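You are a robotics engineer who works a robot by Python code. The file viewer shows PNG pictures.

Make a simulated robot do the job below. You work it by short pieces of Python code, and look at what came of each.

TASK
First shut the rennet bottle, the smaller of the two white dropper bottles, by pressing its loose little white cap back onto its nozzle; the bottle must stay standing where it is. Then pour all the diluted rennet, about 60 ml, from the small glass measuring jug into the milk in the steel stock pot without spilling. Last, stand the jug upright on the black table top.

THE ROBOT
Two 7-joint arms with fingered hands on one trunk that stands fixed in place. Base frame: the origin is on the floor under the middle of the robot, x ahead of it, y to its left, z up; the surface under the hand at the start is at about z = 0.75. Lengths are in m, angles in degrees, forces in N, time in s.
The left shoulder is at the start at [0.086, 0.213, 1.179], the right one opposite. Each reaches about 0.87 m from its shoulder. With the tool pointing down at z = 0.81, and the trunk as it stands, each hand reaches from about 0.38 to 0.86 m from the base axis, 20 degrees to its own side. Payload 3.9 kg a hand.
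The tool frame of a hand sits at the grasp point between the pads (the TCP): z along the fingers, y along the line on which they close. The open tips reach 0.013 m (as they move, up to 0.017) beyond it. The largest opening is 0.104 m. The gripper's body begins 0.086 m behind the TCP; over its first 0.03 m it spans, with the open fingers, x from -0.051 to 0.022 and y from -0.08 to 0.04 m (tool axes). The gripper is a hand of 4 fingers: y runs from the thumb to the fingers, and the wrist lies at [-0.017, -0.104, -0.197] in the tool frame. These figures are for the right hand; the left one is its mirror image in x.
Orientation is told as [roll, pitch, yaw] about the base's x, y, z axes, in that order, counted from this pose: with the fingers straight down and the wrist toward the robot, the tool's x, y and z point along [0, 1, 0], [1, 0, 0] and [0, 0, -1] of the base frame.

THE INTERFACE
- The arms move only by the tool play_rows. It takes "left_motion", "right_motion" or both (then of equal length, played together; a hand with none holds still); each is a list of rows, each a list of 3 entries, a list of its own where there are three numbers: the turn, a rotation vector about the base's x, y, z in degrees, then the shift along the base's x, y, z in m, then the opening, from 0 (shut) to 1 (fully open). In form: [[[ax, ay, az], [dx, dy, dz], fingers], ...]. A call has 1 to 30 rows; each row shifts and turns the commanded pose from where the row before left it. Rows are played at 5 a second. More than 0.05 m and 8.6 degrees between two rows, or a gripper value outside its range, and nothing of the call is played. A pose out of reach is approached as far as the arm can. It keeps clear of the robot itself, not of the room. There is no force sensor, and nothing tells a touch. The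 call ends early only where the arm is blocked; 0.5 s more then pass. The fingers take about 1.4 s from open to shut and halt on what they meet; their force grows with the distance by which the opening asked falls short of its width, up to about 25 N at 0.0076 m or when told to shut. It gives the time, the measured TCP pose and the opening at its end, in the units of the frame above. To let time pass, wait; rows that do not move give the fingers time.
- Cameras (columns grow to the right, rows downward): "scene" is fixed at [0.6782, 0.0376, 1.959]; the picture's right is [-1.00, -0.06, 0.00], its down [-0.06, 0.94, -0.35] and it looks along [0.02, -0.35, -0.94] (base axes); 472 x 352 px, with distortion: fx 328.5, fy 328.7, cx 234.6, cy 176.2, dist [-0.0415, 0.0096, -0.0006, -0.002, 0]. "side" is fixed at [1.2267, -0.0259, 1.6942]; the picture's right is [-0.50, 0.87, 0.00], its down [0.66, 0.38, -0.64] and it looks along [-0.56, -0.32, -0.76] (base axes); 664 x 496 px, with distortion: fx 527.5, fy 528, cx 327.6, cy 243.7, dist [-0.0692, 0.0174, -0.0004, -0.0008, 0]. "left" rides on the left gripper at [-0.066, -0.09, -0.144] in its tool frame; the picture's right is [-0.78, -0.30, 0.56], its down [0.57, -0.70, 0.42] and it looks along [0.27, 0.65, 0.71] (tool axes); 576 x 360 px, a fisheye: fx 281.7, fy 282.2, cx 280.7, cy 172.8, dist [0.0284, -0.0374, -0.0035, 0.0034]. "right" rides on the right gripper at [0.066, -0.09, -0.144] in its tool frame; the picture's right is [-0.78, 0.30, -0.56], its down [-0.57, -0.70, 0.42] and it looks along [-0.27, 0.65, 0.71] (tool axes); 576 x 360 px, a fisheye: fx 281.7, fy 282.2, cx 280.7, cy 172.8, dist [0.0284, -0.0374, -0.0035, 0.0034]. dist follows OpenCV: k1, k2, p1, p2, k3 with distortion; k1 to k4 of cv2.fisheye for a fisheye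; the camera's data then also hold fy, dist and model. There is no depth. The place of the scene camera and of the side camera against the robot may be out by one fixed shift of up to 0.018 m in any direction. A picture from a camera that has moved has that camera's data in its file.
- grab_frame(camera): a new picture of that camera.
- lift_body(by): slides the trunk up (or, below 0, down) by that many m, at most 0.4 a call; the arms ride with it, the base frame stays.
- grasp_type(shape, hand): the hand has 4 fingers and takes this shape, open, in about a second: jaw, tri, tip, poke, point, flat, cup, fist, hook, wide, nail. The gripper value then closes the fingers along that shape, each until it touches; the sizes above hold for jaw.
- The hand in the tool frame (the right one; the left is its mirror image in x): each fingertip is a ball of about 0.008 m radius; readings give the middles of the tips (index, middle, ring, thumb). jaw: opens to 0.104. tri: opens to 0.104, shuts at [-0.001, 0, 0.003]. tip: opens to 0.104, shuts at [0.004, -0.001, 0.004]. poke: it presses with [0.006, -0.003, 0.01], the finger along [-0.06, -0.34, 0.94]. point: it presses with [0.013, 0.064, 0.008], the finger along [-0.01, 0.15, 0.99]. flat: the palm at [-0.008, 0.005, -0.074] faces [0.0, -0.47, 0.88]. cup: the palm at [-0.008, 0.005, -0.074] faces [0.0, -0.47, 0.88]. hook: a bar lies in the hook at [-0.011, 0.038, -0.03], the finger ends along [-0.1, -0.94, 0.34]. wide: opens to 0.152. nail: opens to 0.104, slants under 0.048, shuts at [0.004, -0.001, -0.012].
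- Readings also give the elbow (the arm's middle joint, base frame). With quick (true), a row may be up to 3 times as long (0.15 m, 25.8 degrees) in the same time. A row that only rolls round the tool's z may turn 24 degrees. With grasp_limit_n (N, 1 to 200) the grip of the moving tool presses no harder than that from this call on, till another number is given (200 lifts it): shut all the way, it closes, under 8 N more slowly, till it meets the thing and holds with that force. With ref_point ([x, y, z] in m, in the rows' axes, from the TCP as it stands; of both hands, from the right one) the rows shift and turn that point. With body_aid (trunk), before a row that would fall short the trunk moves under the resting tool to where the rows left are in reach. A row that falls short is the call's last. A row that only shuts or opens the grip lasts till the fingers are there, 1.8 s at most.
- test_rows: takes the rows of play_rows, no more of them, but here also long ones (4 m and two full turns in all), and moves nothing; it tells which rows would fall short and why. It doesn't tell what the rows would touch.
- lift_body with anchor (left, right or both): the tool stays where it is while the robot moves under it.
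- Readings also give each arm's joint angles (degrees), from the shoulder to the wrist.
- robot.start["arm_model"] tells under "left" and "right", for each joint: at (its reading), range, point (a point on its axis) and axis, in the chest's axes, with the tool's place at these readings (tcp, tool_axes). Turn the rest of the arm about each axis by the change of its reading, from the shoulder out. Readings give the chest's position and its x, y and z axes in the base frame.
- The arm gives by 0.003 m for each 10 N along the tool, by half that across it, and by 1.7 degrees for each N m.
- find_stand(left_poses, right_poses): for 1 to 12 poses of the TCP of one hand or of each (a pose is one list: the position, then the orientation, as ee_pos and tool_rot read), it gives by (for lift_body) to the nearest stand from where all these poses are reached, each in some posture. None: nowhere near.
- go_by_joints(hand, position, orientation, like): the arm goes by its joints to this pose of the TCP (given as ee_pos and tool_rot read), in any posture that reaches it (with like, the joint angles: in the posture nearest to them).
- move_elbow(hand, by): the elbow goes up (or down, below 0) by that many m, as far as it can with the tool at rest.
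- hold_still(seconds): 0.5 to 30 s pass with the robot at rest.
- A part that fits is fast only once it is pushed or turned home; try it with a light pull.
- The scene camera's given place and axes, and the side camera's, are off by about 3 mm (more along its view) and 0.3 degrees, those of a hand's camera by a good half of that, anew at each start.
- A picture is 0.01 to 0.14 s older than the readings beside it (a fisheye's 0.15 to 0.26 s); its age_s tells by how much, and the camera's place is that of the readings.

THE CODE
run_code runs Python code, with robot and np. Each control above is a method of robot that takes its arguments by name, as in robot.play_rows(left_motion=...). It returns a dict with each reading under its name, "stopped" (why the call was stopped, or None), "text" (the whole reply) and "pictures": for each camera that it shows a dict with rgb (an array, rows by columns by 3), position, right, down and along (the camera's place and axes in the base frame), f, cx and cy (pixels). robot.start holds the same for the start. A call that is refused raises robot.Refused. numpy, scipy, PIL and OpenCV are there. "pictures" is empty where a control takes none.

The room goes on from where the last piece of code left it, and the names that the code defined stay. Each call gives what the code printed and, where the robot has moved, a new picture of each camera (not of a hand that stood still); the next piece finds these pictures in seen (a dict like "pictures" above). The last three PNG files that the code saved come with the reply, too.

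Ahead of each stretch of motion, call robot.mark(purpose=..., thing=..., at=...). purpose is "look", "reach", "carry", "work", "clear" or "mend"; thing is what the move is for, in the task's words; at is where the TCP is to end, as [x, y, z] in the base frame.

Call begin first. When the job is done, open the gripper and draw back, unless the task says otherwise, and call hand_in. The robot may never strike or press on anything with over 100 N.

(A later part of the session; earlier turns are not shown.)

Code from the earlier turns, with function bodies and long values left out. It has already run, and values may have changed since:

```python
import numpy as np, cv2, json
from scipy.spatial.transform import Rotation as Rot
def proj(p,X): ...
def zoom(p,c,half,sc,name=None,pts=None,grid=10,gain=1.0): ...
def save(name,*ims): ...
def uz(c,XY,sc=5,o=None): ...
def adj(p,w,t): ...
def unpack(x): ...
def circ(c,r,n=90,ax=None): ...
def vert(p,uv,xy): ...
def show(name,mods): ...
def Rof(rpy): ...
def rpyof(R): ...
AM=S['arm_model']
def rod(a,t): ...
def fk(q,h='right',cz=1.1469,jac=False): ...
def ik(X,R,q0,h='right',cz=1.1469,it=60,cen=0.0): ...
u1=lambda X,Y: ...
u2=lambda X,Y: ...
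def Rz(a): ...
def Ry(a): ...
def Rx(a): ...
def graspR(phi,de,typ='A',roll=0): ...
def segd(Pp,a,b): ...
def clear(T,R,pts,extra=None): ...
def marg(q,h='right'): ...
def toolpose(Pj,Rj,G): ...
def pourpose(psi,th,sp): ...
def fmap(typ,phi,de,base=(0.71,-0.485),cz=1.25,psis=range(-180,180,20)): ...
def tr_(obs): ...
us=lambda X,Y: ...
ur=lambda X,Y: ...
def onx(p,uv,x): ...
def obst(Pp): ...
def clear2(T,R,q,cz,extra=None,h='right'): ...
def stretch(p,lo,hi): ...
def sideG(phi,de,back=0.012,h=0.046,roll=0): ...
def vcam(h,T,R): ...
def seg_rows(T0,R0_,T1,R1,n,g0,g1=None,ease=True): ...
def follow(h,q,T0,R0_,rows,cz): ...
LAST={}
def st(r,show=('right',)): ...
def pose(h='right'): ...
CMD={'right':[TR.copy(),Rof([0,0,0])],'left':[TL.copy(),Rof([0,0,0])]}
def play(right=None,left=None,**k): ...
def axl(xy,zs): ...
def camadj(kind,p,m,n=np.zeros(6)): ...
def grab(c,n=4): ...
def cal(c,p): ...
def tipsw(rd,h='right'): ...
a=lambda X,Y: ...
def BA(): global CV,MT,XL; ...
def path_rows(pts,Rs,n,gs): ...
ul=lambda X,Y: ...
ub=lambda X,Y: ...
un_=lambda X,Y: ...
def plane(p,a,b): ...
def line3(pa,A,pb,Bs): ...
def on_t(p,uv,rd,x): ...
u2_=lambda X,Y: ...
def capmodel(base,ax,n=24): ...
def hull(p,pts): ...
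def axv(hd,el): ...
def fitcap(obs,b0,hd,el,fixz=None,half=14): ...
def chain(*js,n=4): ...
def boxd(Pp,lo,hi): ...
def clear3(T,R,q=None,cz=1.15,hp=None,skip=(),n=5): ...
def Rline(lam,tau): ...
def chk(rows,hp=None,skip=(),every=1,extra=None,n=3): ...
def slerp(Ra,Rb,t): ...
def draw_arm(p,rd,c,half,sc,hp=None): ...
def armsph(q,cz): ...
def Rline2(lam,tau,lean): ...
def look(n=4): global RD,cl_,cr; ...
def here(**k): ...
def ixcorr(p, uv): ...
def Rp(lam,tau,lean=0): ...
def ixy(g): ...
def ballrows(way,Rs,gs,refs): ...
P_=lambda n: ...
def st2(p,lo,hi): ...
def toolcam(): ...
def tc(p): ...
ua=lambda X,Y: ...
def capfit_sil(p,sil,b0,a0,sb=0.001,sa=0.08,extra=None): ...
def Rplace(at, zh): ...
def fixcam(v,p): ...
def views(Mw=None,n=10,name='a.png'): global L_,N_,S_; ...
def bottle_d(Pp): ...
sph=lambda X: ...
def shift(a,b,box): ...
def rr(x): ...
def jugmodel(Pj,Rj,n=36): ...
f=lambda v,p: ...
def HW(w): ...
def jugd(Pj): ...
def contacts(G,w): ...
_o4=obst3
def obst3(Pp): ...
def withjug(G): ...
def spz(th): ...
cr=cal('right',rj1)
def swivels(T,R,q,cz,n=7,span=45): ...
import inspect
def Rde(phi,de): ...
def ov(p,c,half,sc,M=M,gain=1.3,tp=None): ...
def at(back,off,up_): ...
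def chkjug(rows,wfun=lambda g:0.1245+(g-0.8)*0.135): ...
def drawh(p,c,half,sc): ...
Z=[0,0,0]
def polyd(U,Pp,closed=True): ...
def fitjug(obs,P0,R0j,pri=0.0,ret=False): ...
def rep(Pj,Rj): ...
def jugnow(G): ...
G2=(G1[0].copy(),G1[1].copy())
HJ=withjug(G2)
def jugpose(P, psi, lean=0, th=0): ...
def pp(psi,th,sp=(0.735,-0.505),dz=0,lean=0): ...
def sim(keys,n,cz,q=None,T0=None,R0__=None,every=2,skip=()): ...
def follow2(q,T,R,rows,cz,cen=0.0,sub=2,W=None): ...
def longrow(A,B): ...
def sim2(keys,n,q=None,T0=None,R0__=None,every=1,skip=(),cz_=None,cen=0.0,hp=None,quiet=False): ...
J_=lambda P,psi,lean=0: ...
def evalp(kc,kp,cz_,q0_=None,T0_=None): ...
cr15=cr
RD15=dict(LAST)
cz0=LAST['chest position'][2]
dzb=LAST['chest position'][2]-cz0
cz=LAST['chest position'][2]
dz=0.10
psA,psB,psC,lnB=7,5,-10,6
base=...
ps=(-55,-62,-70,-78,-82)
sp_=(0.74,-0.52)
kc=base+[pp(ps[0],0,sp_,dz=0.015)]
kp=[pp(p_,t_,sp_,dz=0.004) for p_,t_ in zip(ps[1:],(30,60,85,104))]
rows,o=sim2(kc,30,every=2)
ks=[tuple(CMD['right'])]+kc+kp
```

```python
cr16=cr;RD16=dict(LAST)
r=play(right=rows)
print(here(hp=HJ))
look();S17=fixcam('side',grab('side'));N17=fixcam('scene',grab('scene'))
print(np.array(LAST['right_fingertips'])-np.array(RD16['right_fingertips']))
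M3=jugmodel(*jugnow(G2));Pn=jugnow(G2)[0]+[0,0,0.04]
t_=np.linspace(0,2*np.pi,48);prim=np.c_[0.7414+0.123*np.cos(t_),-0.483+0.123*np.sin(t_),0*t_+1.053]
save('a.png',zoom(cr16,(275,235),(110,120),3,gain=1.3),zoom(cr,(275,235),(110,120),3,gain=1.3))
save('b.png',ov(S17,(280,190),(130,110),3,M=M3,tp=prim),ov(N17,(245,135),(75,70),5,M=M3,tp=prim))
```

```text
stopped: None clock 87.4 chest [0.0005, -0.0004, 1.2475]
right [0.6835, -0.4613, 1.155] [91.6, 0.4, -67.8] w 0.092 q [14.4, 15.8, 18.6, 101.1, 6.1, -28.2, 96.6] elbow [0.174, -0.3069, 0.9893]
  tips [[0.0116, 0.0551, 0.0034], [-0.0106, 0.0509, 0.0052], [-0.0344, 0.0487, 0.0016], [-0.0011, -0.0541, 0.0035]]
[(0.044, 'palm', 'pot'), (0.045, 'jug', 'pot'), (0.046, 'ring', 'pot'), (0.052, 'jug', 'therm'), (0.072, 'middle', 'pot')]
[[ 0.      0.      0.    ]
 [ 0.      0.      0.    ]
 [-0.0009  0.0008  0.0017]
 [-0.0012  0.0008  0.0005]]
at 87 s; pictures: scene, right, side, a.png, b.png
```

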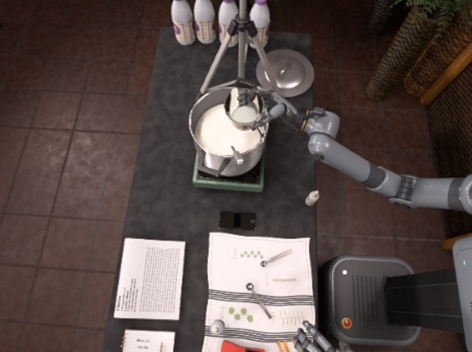

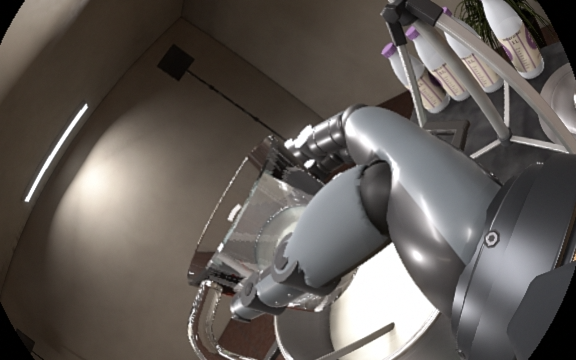

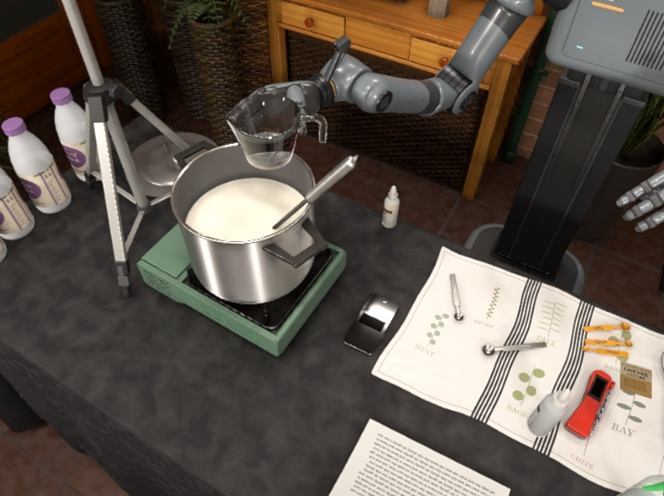

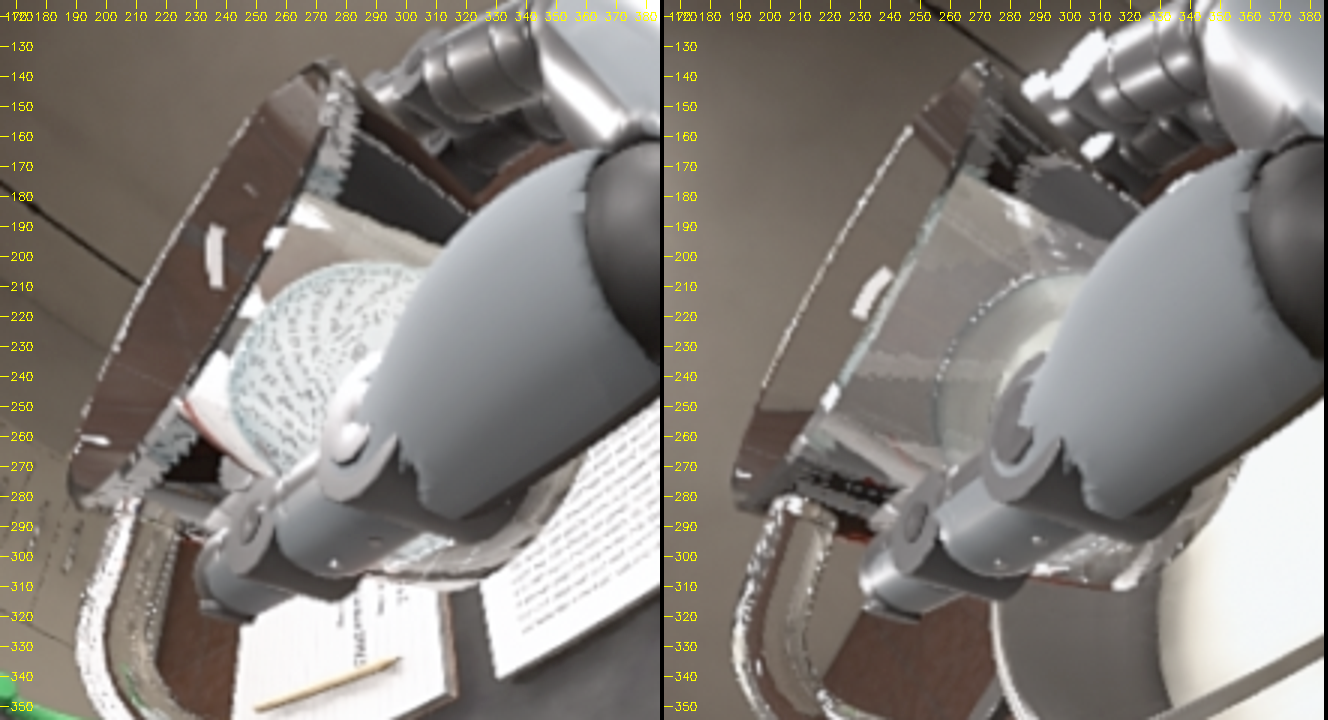

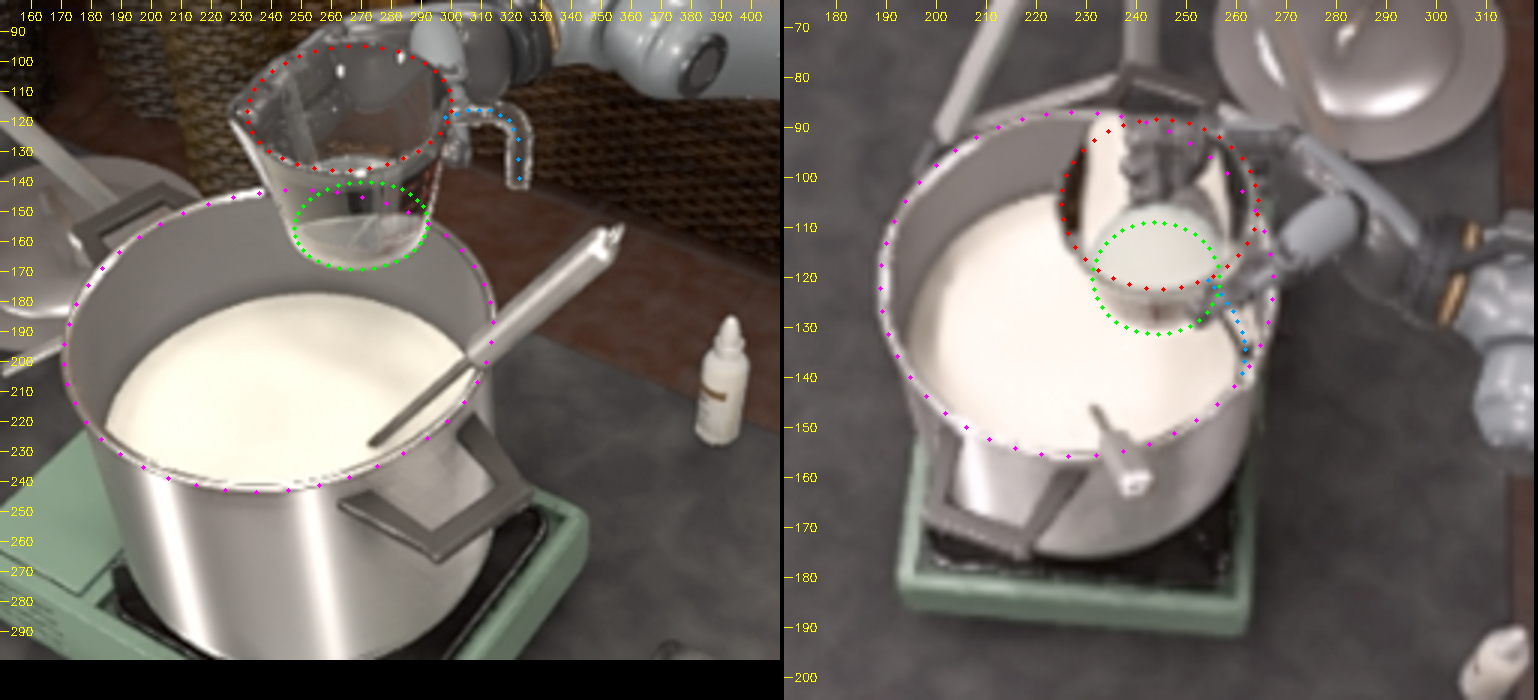

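```python
psf=lambda th:np.interp(th,[0,30,60,85,104],[-55,-62,-70,-78,-82])
kA=[pp(psf(t),t,sp_,dz=0.004) for t in (25,50)]
kB=[pp(psf(t),t,sp_,dz=0.003) for t in (65,80,92,104)]
rowsA,oA=sim2(kA,10,every=2)
rowsB,oB=sim2(kB,20,q=oA[-1][2],T0=oA[-1][0],R0__=oA[-1][1],every=3)
print(robot.test_rows(right_motion=rowsA+rowsB)['text'][:100])
robot.mark(purpose='work',thing='diluted rennet',at=kB[-1][0].round(3).tolist())
cr17=cr;RD17=dict(LAST)
r=play(right=rowsA)
print(here(hp=HJ))
look();S18=fixcam('side',grab('side'));N18=fixcam('scene',grab('scene'))
print(np.array(LAST['right_fingertips'])-np.array(RD17['right_fingertips']))
M3=jugmodel(*jugnow(G2));print('spout',M3[3])
save('a.png',zoom(cr17,(275,235),(110,120),3,gain=1.3),zoom(cr,(275,235),(110,120),3,gain=1.3))
save('b.png',ov(S18,(265,170),(105,95),4,M=M3),ov(N18,(240,125),(60,60),6,M=M3))
```

```text
0 [ 0.685 -0.457  1.155] [ 16  14  19 102   4 -32  98] 0.0 tilt 2 el [ 0.18 -0.3   0.99] [(0.044, 'jug', 'pot'), (0.044, 'palm', 'pot')]
2 [ 0.686 -0.451  1.156] [ 19  11  21 104   1 -44 103] 0.0 tilt 12 el [ 0.2  -0.28  0.99] [(0.039, 'jug', 'pot'), (0.04, 'ring', 'pot')]
4 [ 0.688 -0.448  1.156] [ 25   9  22 104  -2 -58 110] 0.0 tilt 25 el [ 0.22 -0.27  1.  ] [(0.032, 'ring', 'pot'), (0.036, 'jug', 'pot')]
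6 [ 0.693 -0.448  1.157] [ 31   9  24 102  -3 -70 117] 0.0 tilt 37 el [ 0.25 -0.26  1.02] [(0.027, 'ring', 'pot'), (0.036, 'jug', 'pot')]
8 [ 0.697 -0.448  1.158] [ 36   9  26  99  -3 -79 122] 0.0 tilt 47 el [ 0.27 -0.26  1.03] [(0.025, 'ring', 'pot'), (0.038, 'jug', 'pot')]
9 [ 0.699 -0.448  1.159] [ 38   9  27  98  -3 -81 124] 0.0 tilt 50 el [ 0.28 -0.26  1.04] [(0.025, 'ring', 'pot'), (0.038, 'middle', 'pot')]
max step 0.003 6.6
0 [ 0.7   -0.448  1.158] [ 38   9  27  98  -3 -82 124] 0.0 tilt 51 el [ 0.28 -0.26  1.04] [(0.025, 'ring', 'pot'), (0.037, 'middle', 'pot')]
3 [ 0.703 -0.451  1.158] [ 42   9  29  95  -2 -86 128] 0.0 tilt 57 el [ 0.29 -0.26  1.06] [(0.024, 'ring', 'pot'), (0.033, 'middle', 'pot')]
6 [ 0.708 -0.455  1.157] [ 46  10  32  91  -1 -91 133] 0.0 tilt 66 el [ 0.31 -0.26  1.07] [(0.024, 'ring', 'pot'), (0.03, 'middle', 'pot')]
9 [ 0.714 -0.462  1.158] [ 51  12  36  85   0 -95 139] 0.0 tilt 76 el [ 0.33 -0.26  1.1 ] [(0.028, 'ring', 'pot'), (0.03, 'middle', 'pot')]
12 [ 0.719 -0.47   1.161] [ 56  15  40  79   3 -99 144] 0.0 tilt 87 el [ 0.34 -0.27  1.12] [(0.034, 'middle', 'pot'), (0.036, 'ring', 'pot')]
15 [ 0.723 -0.479  1.164] [  60   17   44   72    5 -101  149] 0.0 tilt 96 el [ 0.35 -0.28  1.15] [(0.039, 'middle', 'pot'), (0.041, 'index', 'pot')]
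18 [ 0.725 -0.486  1.165] [  63   20   47   68    7 -102  152] 0.0 tilt 102 el [ 0.35 -0.29  1.16] [(0.04, 'jug', 'pot'), (0.042, 'index', 'pot')]
19 [ 0.725 -0.488  1.166] [  64   20   48   67    7 -103  153] 0.0 tilt 103 el [ 0.35 -0.29  1.16] [(0.04, 'jug', 'pot'), (0.042, 'index', 'pot')]
max step 0.004 3.6
every row is in reach
right fingertips at the last pose, as now bent (base frame): [[0.715, -0.487, 
stopped: None clock 89.9 chest [0.0007, -0.0005, 1.247]
right [0.6974, -0.4483, 1.1577] [76.3, 48.6, -87.5] w 0.091 q [35.1, 11.9, 23.9, 99.3, 0.0, -80.8, 126.9] elbow [0.2714, -0.2737, 1.0326]
  tips [[0.0116, 0.0551, 0.0034], [-0.0105, 0.0519, 0.0035], [-0.034, 0.0496, 0.0005], [-0.0034, -0.0532, 0.0031]]
[(0.024, 'ring', 'pot'), (0.037, 'middle', 'pot'), (0.038, 'jug', 'pot'), (0.044, 'jug', 'therm'), (0.056, 'index', 'pot')]
[[ 0.0e+00  0.0e+00  0.0e+00]
 [ 1.0e-04  1.0e-03 -1.7e-03]
 [ 4.0e-04  9.0e-04 -1.1e-03]
 [-2.3e-03  9.0e-04 -4.0e-04]]
spout [[ 0.73090353 -0.50242459  1.12934916]]
at 90 s; pictures: scene, right, side, a.png, b.png
```

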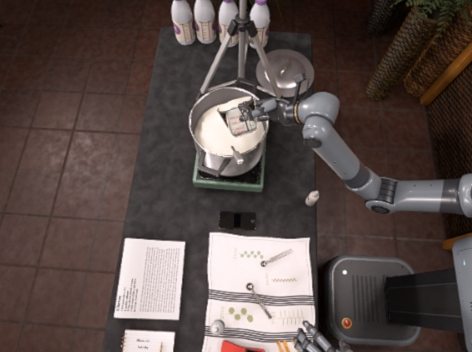

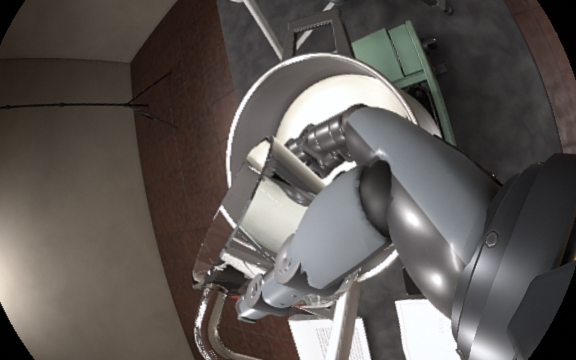

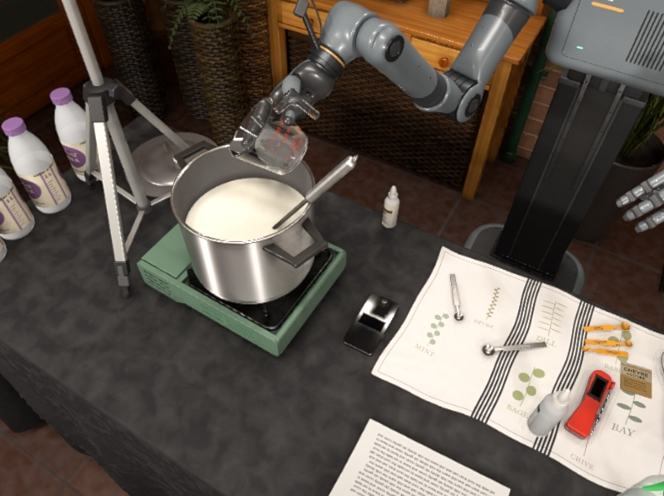

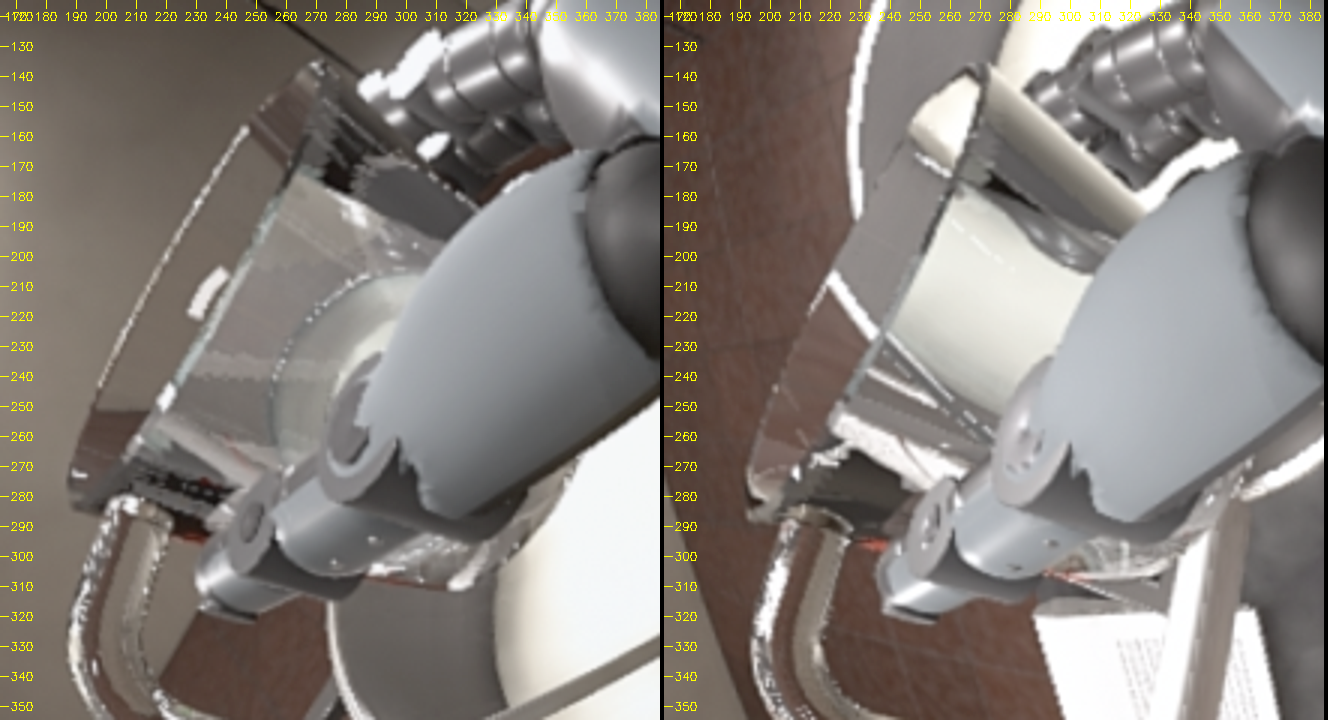

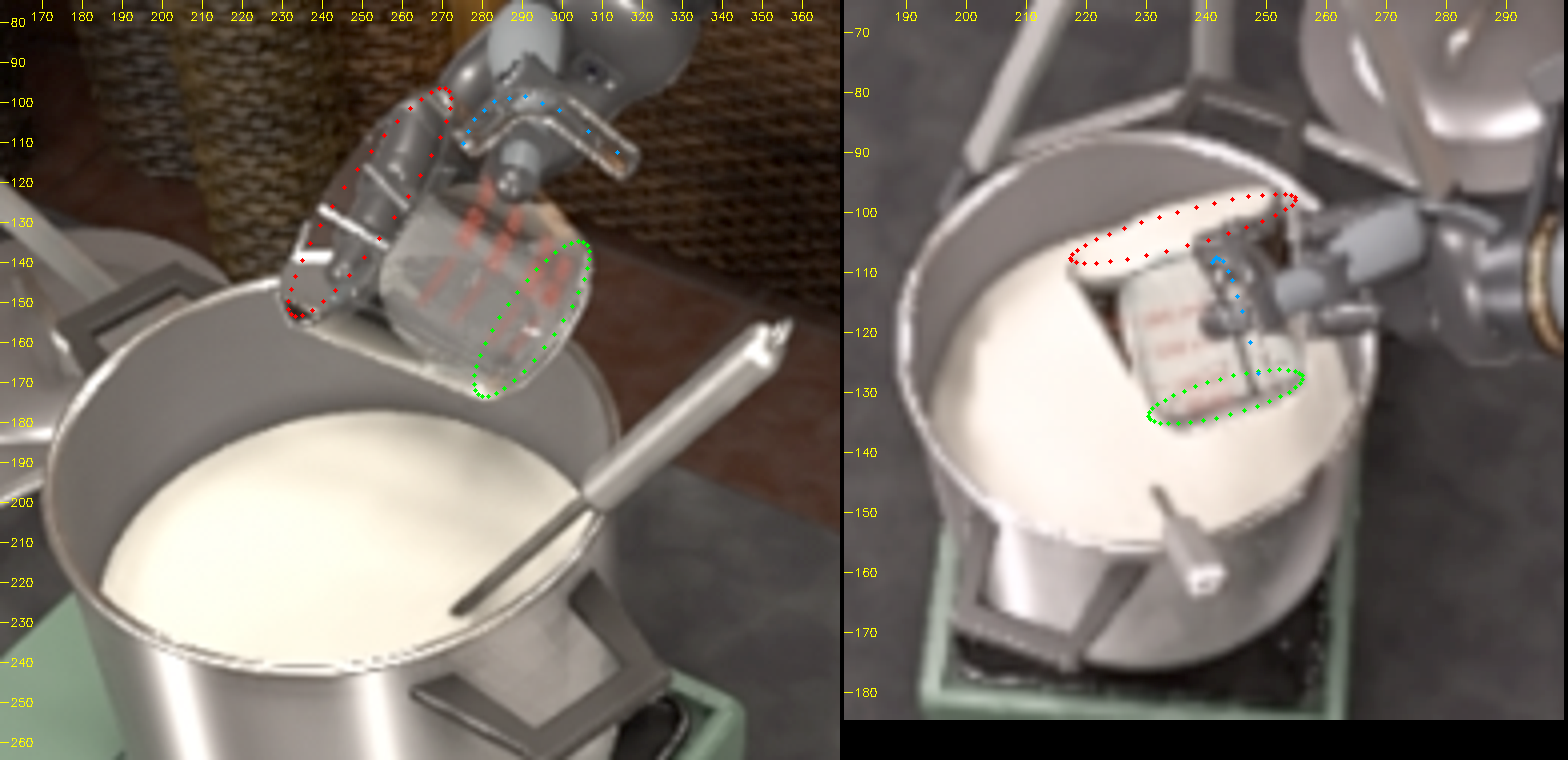

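```python
ths=np.r_[50,np.cumsum([1.5,2,2,2,2,2,2,2,2,2,2,2,2,2,2,2.5,2.5,3,3,3,3,2.5,2,1])+50];print(ths)
ks=[tuple(CMD['right'])]+[pp(psf(t),t,sp_,dz=0.003) for t in ths[1:]]
rowsB=[longrow(a,b) for a,b in zip(ks[:-1],ks[1:])]+[[Z,Z,0.0]]*5
print(robot.test_rows(right_motion=rowsB)['text'][:100])
cr18=cr;RD18=dict(LAST)
r=play(right=rowsB)
print(here(hp=HJ))
look();S19=fixcam('side',grab('side'));N19=fixcam('scene',grab('scene'))
print(np.array(LAST['right_fingertips'])-np.array(RD18['right_fingertips']))
M3=jugmodel(*jugnow(G2));print('spout',M3[3])
save('a.png',zoom(cr18,(275,235),(110,120),3,gain=1.3),zoom(cr,(275,235),(110,120),3,gain=1.3))
save('b.png',zoom(S19,(260,160),(105,100),4),zoom(N19,(235,125),(55,55),7))
```

```text
[ 50.   51.5  53.5  55.5  57.5  59.5  61.5  63.5  65.5  67.5  69.5  71.5
  73.5  75.5  77.5  79.5  82.   84.5  87.5  90.5  93.5  96.5  99.  101.
 102. ]
every row is in reach
right fingertips at the last pose, as now bent (base frame): [[0.715, -0.487, 
stopped: None clock 95.8 chest [0.0006, -0.0004, 1.247]
right [0.7224, -0.4851, 1.1647] [-42.6, 71.9, 145.4] w 0.0909 q [61.1, 20.3, 44.4, 69.8, 9.5, -102.8, 153.3] elbow [0.35, -0.2922, 1.153]
  tips [[0.0116, 0.0551, 0.0034], [-0.0105, 0.0519, 0.0035], [-0.0342, 0.0482, 0.0008], [-0.0028, -0.0529, 0.003]]
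[(0.039, 'jug', 'pot'), (0.041, 'index', 'pot'), (0.041, 'middle', 'pot'), (0.05, 'ring', 'pot'), (0.07, 'ring', 'therm')]
[[ 0.0e+00  0.0e+00  0.0e+00]
 [ 0.0e+00  0.0e+00  0.0e+00]
 [-2.0e-04 -1.4e-03  3.0e-04]
 [ 6.0e-04  3.0e-04 -1.0e-04]]
spout [[ 0.73469113 -0.49967783  1.09767655]]
at 96 s; pictures: scene, right, side, a.png, b.png
```

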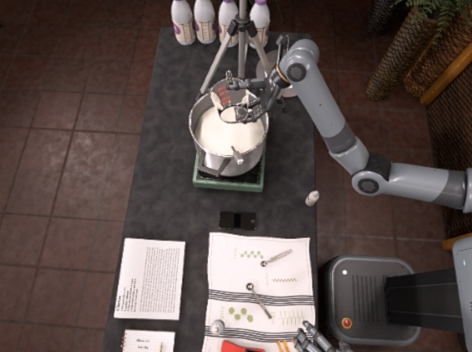

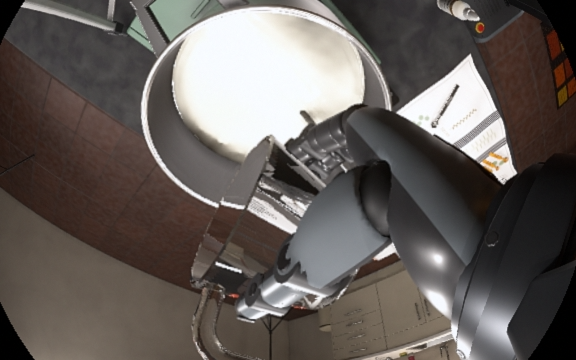

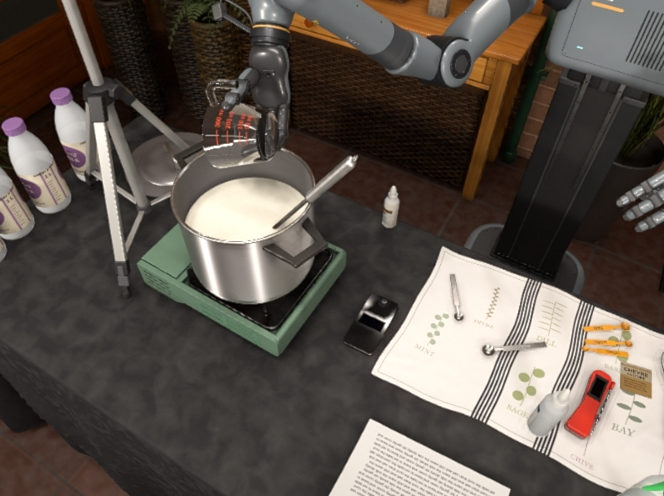

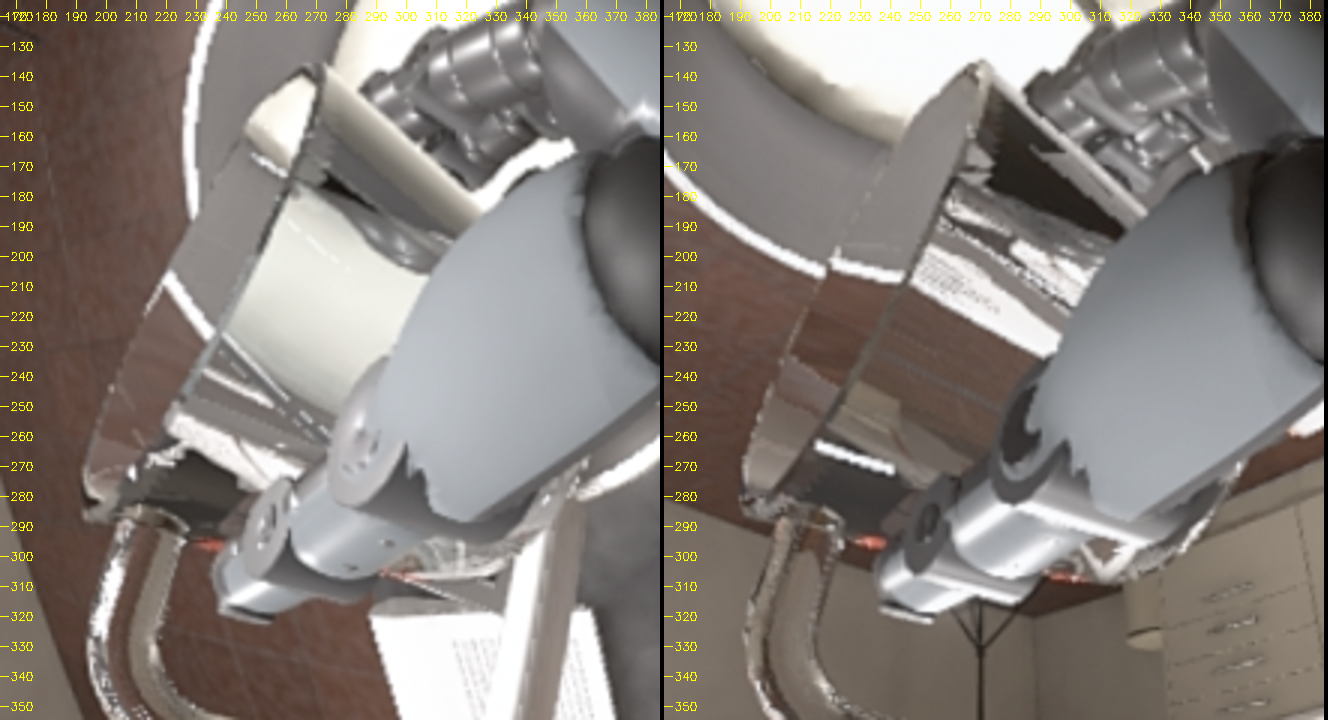

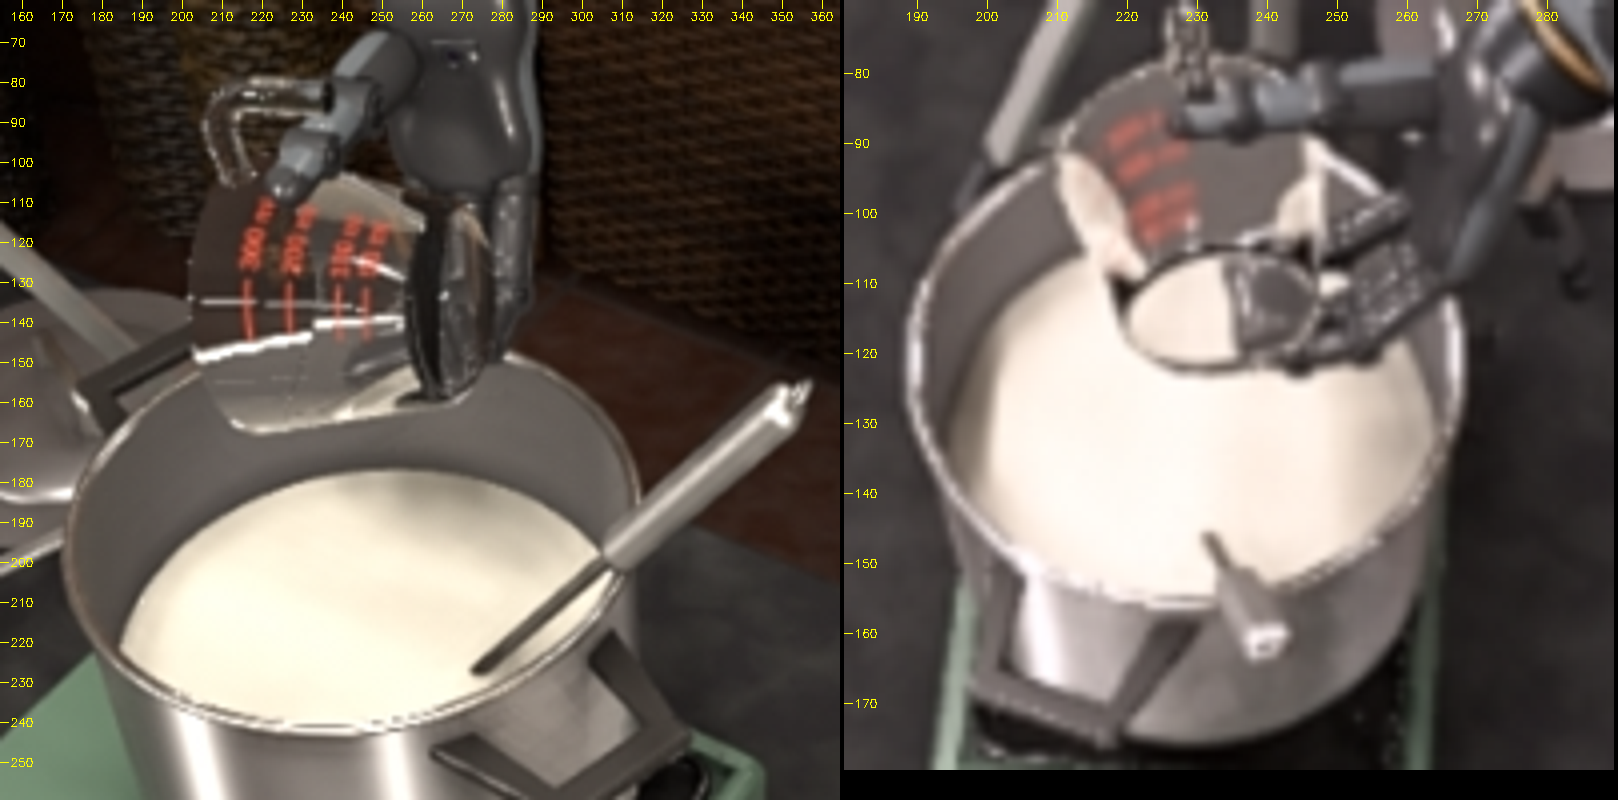

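```python
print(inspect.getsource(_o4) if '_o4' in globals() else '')
SET=np.array([0.512,-0.492,0.752]);PSI=-65
kk=[pp(-78,75,sp_,dz=0.008),pp(-72,40,(0.725,-0.52),dz=0.014),J_([0.625,-0.475,1.11],-66,0),J_([0.525,-0.485,1.06],-65,3),J_([0.508,-0.49,0.92],PSI,5),J_(SET+[0,0,0.035],PSI,6)]
rows,o=sim2(kk,30,every=2)
print(robot.test_rows(right_motion=rows)['text'][:200])
for ln in (2,4,6,8):
    T,R=J_(SET+[0,0,0.0375*np.sin(np.radians(ln))],PSI,ln);q=ik(T,R,o[-1][2],cz=cz)[0]
    print(ln,T.round(4),rpyof(R),clear3(T,R,q,cz,HJ,(('jug','table'),),6))
save('a.png',zoom(S19,(235,175),(50,55),8,gain=0.7),zoom(cr,(270,130),(60,55),8,gain=0.6))
```

```text
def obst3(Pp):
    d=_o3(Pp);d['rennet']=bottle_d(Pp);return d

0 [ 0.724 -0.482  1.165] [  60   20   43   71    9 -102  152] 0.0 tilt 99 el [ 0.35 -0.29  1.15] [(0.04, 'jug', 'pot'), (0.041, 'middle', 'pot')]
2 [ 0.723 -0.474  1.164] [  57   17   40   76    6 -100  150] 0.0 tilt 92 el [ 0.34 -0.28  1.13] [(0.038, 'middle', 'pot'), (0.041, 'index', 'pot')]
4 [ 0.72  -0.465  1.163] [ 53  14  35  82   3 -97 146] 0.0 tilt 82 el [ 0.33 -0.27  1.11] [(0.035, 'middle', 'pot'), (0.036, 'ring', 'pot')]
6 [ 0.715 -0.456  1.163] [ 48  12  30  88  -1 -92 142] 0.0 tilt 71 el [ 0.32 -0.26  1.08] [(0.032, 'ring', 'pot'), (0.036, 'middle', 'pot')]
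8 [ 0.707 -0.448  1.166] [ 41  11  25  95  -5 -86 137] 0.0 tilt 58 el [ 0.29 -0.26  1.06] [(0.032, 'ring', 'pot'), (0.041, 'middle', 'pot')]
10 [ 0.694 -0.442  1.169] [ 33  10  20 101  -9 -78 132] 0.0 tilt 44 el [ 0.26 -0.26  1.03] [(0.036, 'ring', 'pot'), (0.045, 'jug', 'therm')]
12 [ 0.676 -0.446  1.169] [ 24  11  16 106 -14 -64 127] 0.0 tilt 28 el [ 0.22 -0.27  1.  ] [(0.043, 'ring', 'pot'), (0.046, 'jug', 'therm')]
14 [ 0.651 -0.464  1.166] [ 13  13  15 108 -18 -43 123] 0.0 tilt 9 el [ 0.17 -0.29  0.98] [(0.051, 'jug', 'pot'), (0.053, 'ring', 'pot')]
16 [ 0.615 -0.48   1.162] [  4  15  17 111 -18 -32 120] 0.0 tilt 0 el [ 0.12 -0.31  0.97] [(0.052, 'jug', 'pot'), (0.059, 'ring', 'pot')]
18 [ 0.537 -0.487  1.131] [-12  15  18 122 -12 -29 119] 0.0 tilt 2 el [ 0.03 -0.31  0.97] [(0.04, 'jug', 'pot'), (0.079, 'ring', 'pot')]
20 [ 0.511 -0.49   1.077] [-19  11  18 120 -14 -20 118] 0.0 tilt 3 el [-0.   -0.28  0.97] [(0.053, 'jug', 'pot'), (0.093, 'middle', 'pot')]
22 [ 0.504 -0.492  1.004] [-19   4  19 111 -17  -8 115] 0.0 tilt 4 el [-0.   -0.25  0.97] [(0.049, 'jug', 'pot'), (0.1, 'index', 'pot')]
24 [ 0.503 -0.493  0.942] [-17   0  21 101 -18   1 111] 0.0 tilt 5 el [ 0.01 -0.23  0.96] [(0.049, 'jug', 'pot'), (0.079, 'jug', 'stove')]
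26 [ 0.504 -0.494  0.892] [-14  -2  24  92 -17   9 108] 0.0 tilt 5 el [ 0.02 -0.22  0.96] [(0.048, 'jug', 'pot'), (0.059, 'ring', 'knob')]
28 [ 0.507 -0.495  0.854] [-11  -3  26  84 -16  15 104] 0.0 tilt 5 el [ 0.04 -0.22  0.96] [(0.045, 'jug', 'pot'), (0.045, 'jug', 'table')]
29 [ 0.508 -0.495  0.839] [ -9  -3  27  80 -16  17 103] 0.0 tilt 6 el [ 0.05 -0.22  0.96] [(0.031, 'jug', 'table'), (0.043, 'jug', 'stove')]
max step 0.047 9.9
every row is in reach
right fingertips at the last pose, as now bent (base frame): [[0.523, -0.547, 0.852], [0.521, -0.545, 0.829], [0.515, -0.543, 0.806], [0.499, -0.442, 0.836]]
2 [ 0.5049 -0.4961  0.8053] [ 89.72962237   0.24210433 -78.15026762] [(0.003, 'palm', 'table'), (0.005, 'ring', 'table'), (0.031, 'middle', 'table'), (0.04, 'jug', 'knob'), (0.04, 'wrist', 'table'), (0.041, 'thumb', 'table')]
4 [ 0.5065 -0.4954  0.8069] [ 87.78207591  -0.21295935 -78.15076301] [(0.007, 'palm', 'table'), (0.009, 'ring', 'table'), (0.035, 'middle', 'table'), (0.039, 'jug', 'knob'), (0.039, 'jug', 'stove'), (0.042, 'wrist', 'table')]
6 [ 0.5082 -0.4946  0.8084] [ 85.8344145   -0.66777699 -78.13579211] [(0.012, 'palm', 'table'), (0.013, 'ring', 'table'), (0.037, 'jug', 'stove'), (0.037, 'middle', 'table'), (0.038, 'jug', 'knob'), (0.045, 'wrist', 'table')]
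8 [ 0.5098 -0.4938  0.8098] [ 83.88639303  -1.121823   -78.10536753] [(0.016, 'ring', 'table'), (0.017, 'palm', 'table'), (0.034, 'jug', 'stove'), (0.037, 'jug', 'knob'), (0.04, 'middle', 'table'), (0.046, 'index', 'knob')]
at 96 s; pictures: scene, side, a.png
```

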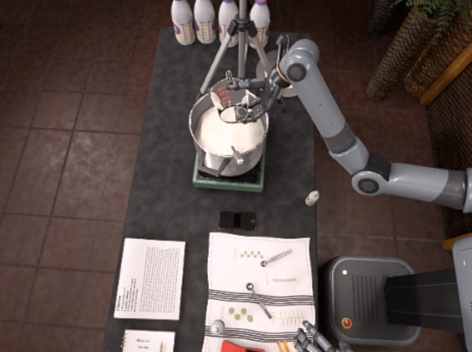

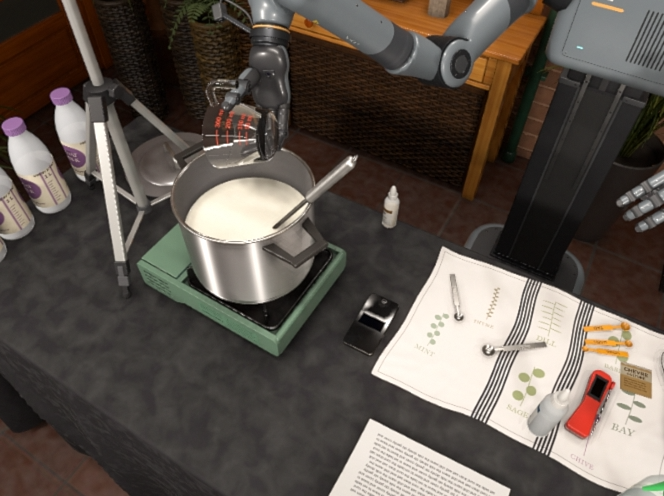

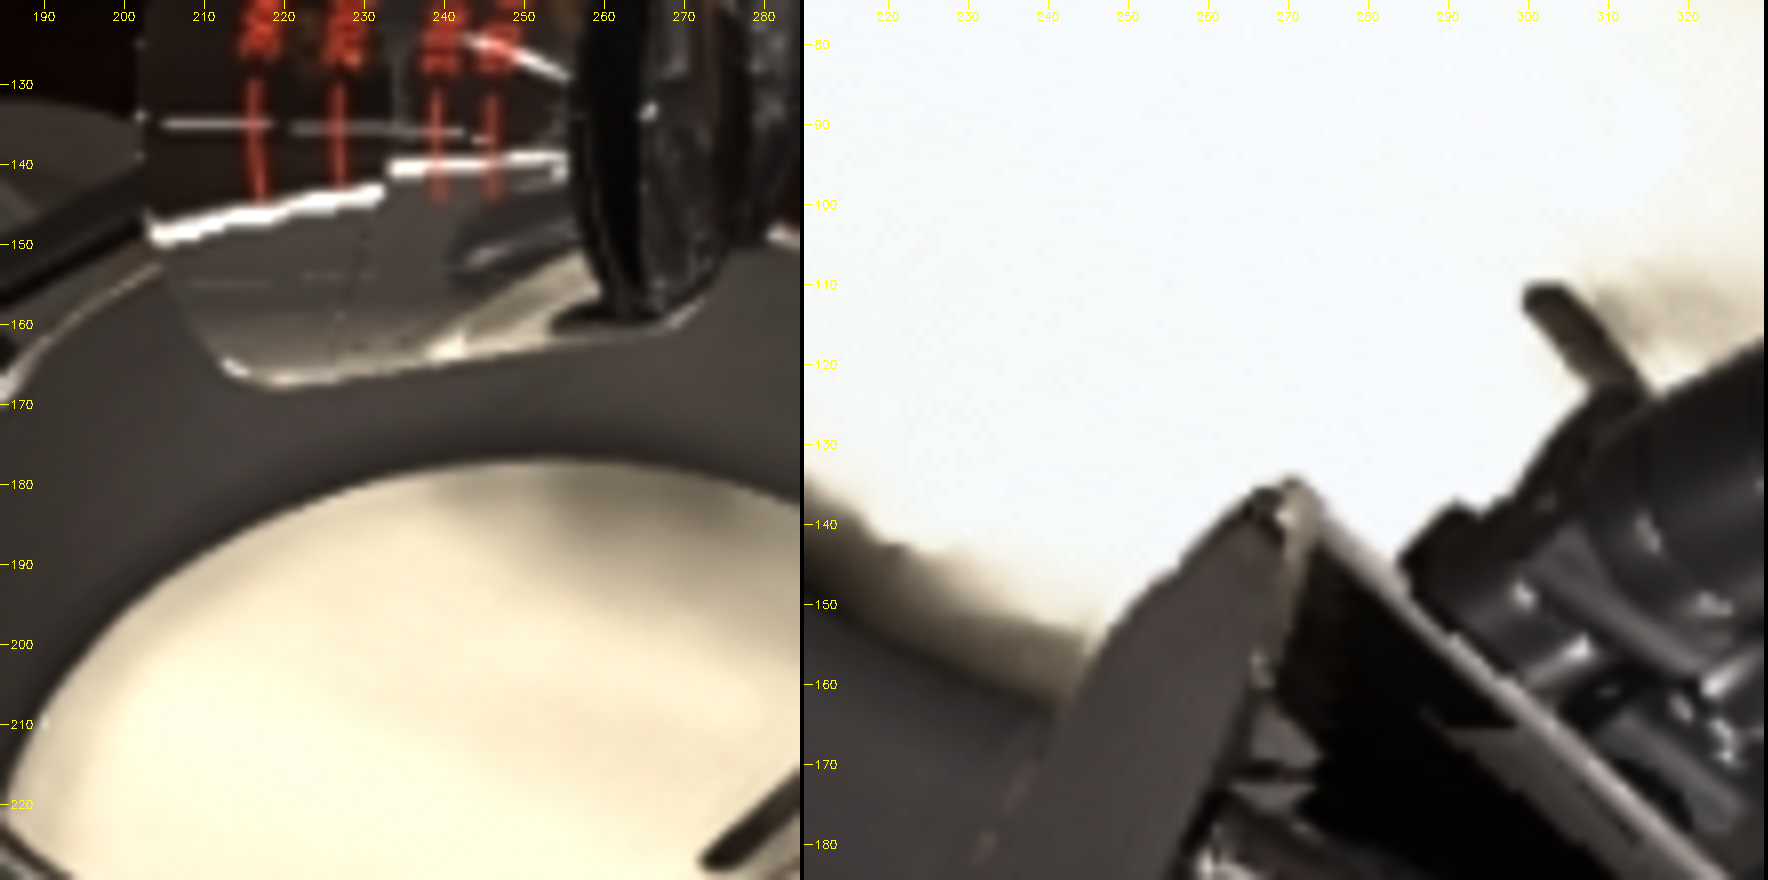

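```python
kk=[pp(-78,75,sp_,dz=0.008),pp(-72,40,(0.725,-0.52),dz=0.014),J_([0.64,-0.475,1.11],-66,0)]
rows,o=sim2(kk,18,every=3)
robot.mark(purpose='carry',thing='measuring jug',at=[0.508,-0.495,0.807])
r=play(right=rows)
print(here(hp=HJ))
look();S20=fixcam('side',grab('side'));N20=fixcam('scene',grab('scene'))
M3=jugmodel(*jugnow(G2));Pn=jugnow(G2)[0]+[0,0,0.04]
save('a.png',zoom(cr17,(275,235),(110,120),3,gain=1.3),zoom(cr,(275,235),(110,120),3,gain=1.3))
save('b.png',zoom(S17,(275,130),(58,48),7,gain=1.2),zoom(S20,proj(S20,Pn)+[5,0],(58,48),7,gain=1.2))
save('c.png',zoom(N17,(245,110),(32,32),10),zoom(N20,proj(N20,Pn),(32,32),10))
```

```text
0 [ 0.724 -0.482  1.165] [  60   20   43   71    9 -102  152] 0.0 tilt 99 el [ 0.35 -0.29  1.15] [(0.04, 'jug', 'pot'), (0.041, 'middle', 'pot')]
3 [ 0.721 -0.467  1.164] [ 54  15  36  80   3 -98 147] 0.0 tilt 85 el [ 0.34 -0.27  1.11] [(0.036, 'middle', 'pot'), (0.038, 'ring', 'pot')]
6 [ 0.712 -0.452  1.164] [ 45  11  28  91  -3 -90 140] 0.0 tilt 65 el [ 0.31 -0.26  1.07] [(0.031, 'ring', 'pot'), (0.038, 'middle', 'pot')]
9 [ 0.693 -0.442  1.169] [ 33  10  20 101 -10 -77 131] 0.0 tilt 43 el [ 0.26 -0.26  1.03] [(0.037, 'ring', 'pot'), (0.045, 'jug', 'therm')]
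12 [ 0.668 -0.449  1.168] [ 20  12  15 108 -15 -59 125] 0.0 tilt 22 el [ 0.2  -0.28  0.99] [(0.045, 'ring', 'pot'), (0.048, 'jug', 'pot')]
15 [ 0.643 -0.469  1.164] [ 10  14  16 109 -17 -40 121] 0.0 tilt 6 el [ 0.15 -0.3   0.98] [(0.05, 'jug', 'pot'), (0.053, 'ring', 'pot')]
17 [ 0.631 -0.48   1.162] [  7  15  17 108 -18 -31 120] 0.0 tilt 0 el [ 0.14 -0.3   0.98] [(0.052, 'jug', 'pot'), (0.058, 'ring', 'pot')]
max step 0.011 7.5
stopped: None clock 100.6 chest [0.0005, -0.0003, 1.2476]
right [0.6302, -0.4799, 1.1617] [91.5, 0.6, -78.8] w 0.0907 q [5.5, 17.4, 15.5, 108.5, -18.7, -31.8, 122.9] elbow [0.127, -0.3174, 0.9782]
  tips [[0.0118, 0.0541, 0.0037], [-0.0117, 0.0507, 0.004], [-0.0333, 0.0492, 0.0002], [-0.0047, -0.0533, 0.0033]]
[(0.052, 'jug', 'pot'), (0.058, 'ring', 'pot'), (0.081, 'palm', 'pot'), (0.082, 'middle', 'pot'), (0.091, 'jug', 'therm')]
at 101 s; pictures: scene, right, side, a.png, b.png, c.png
```

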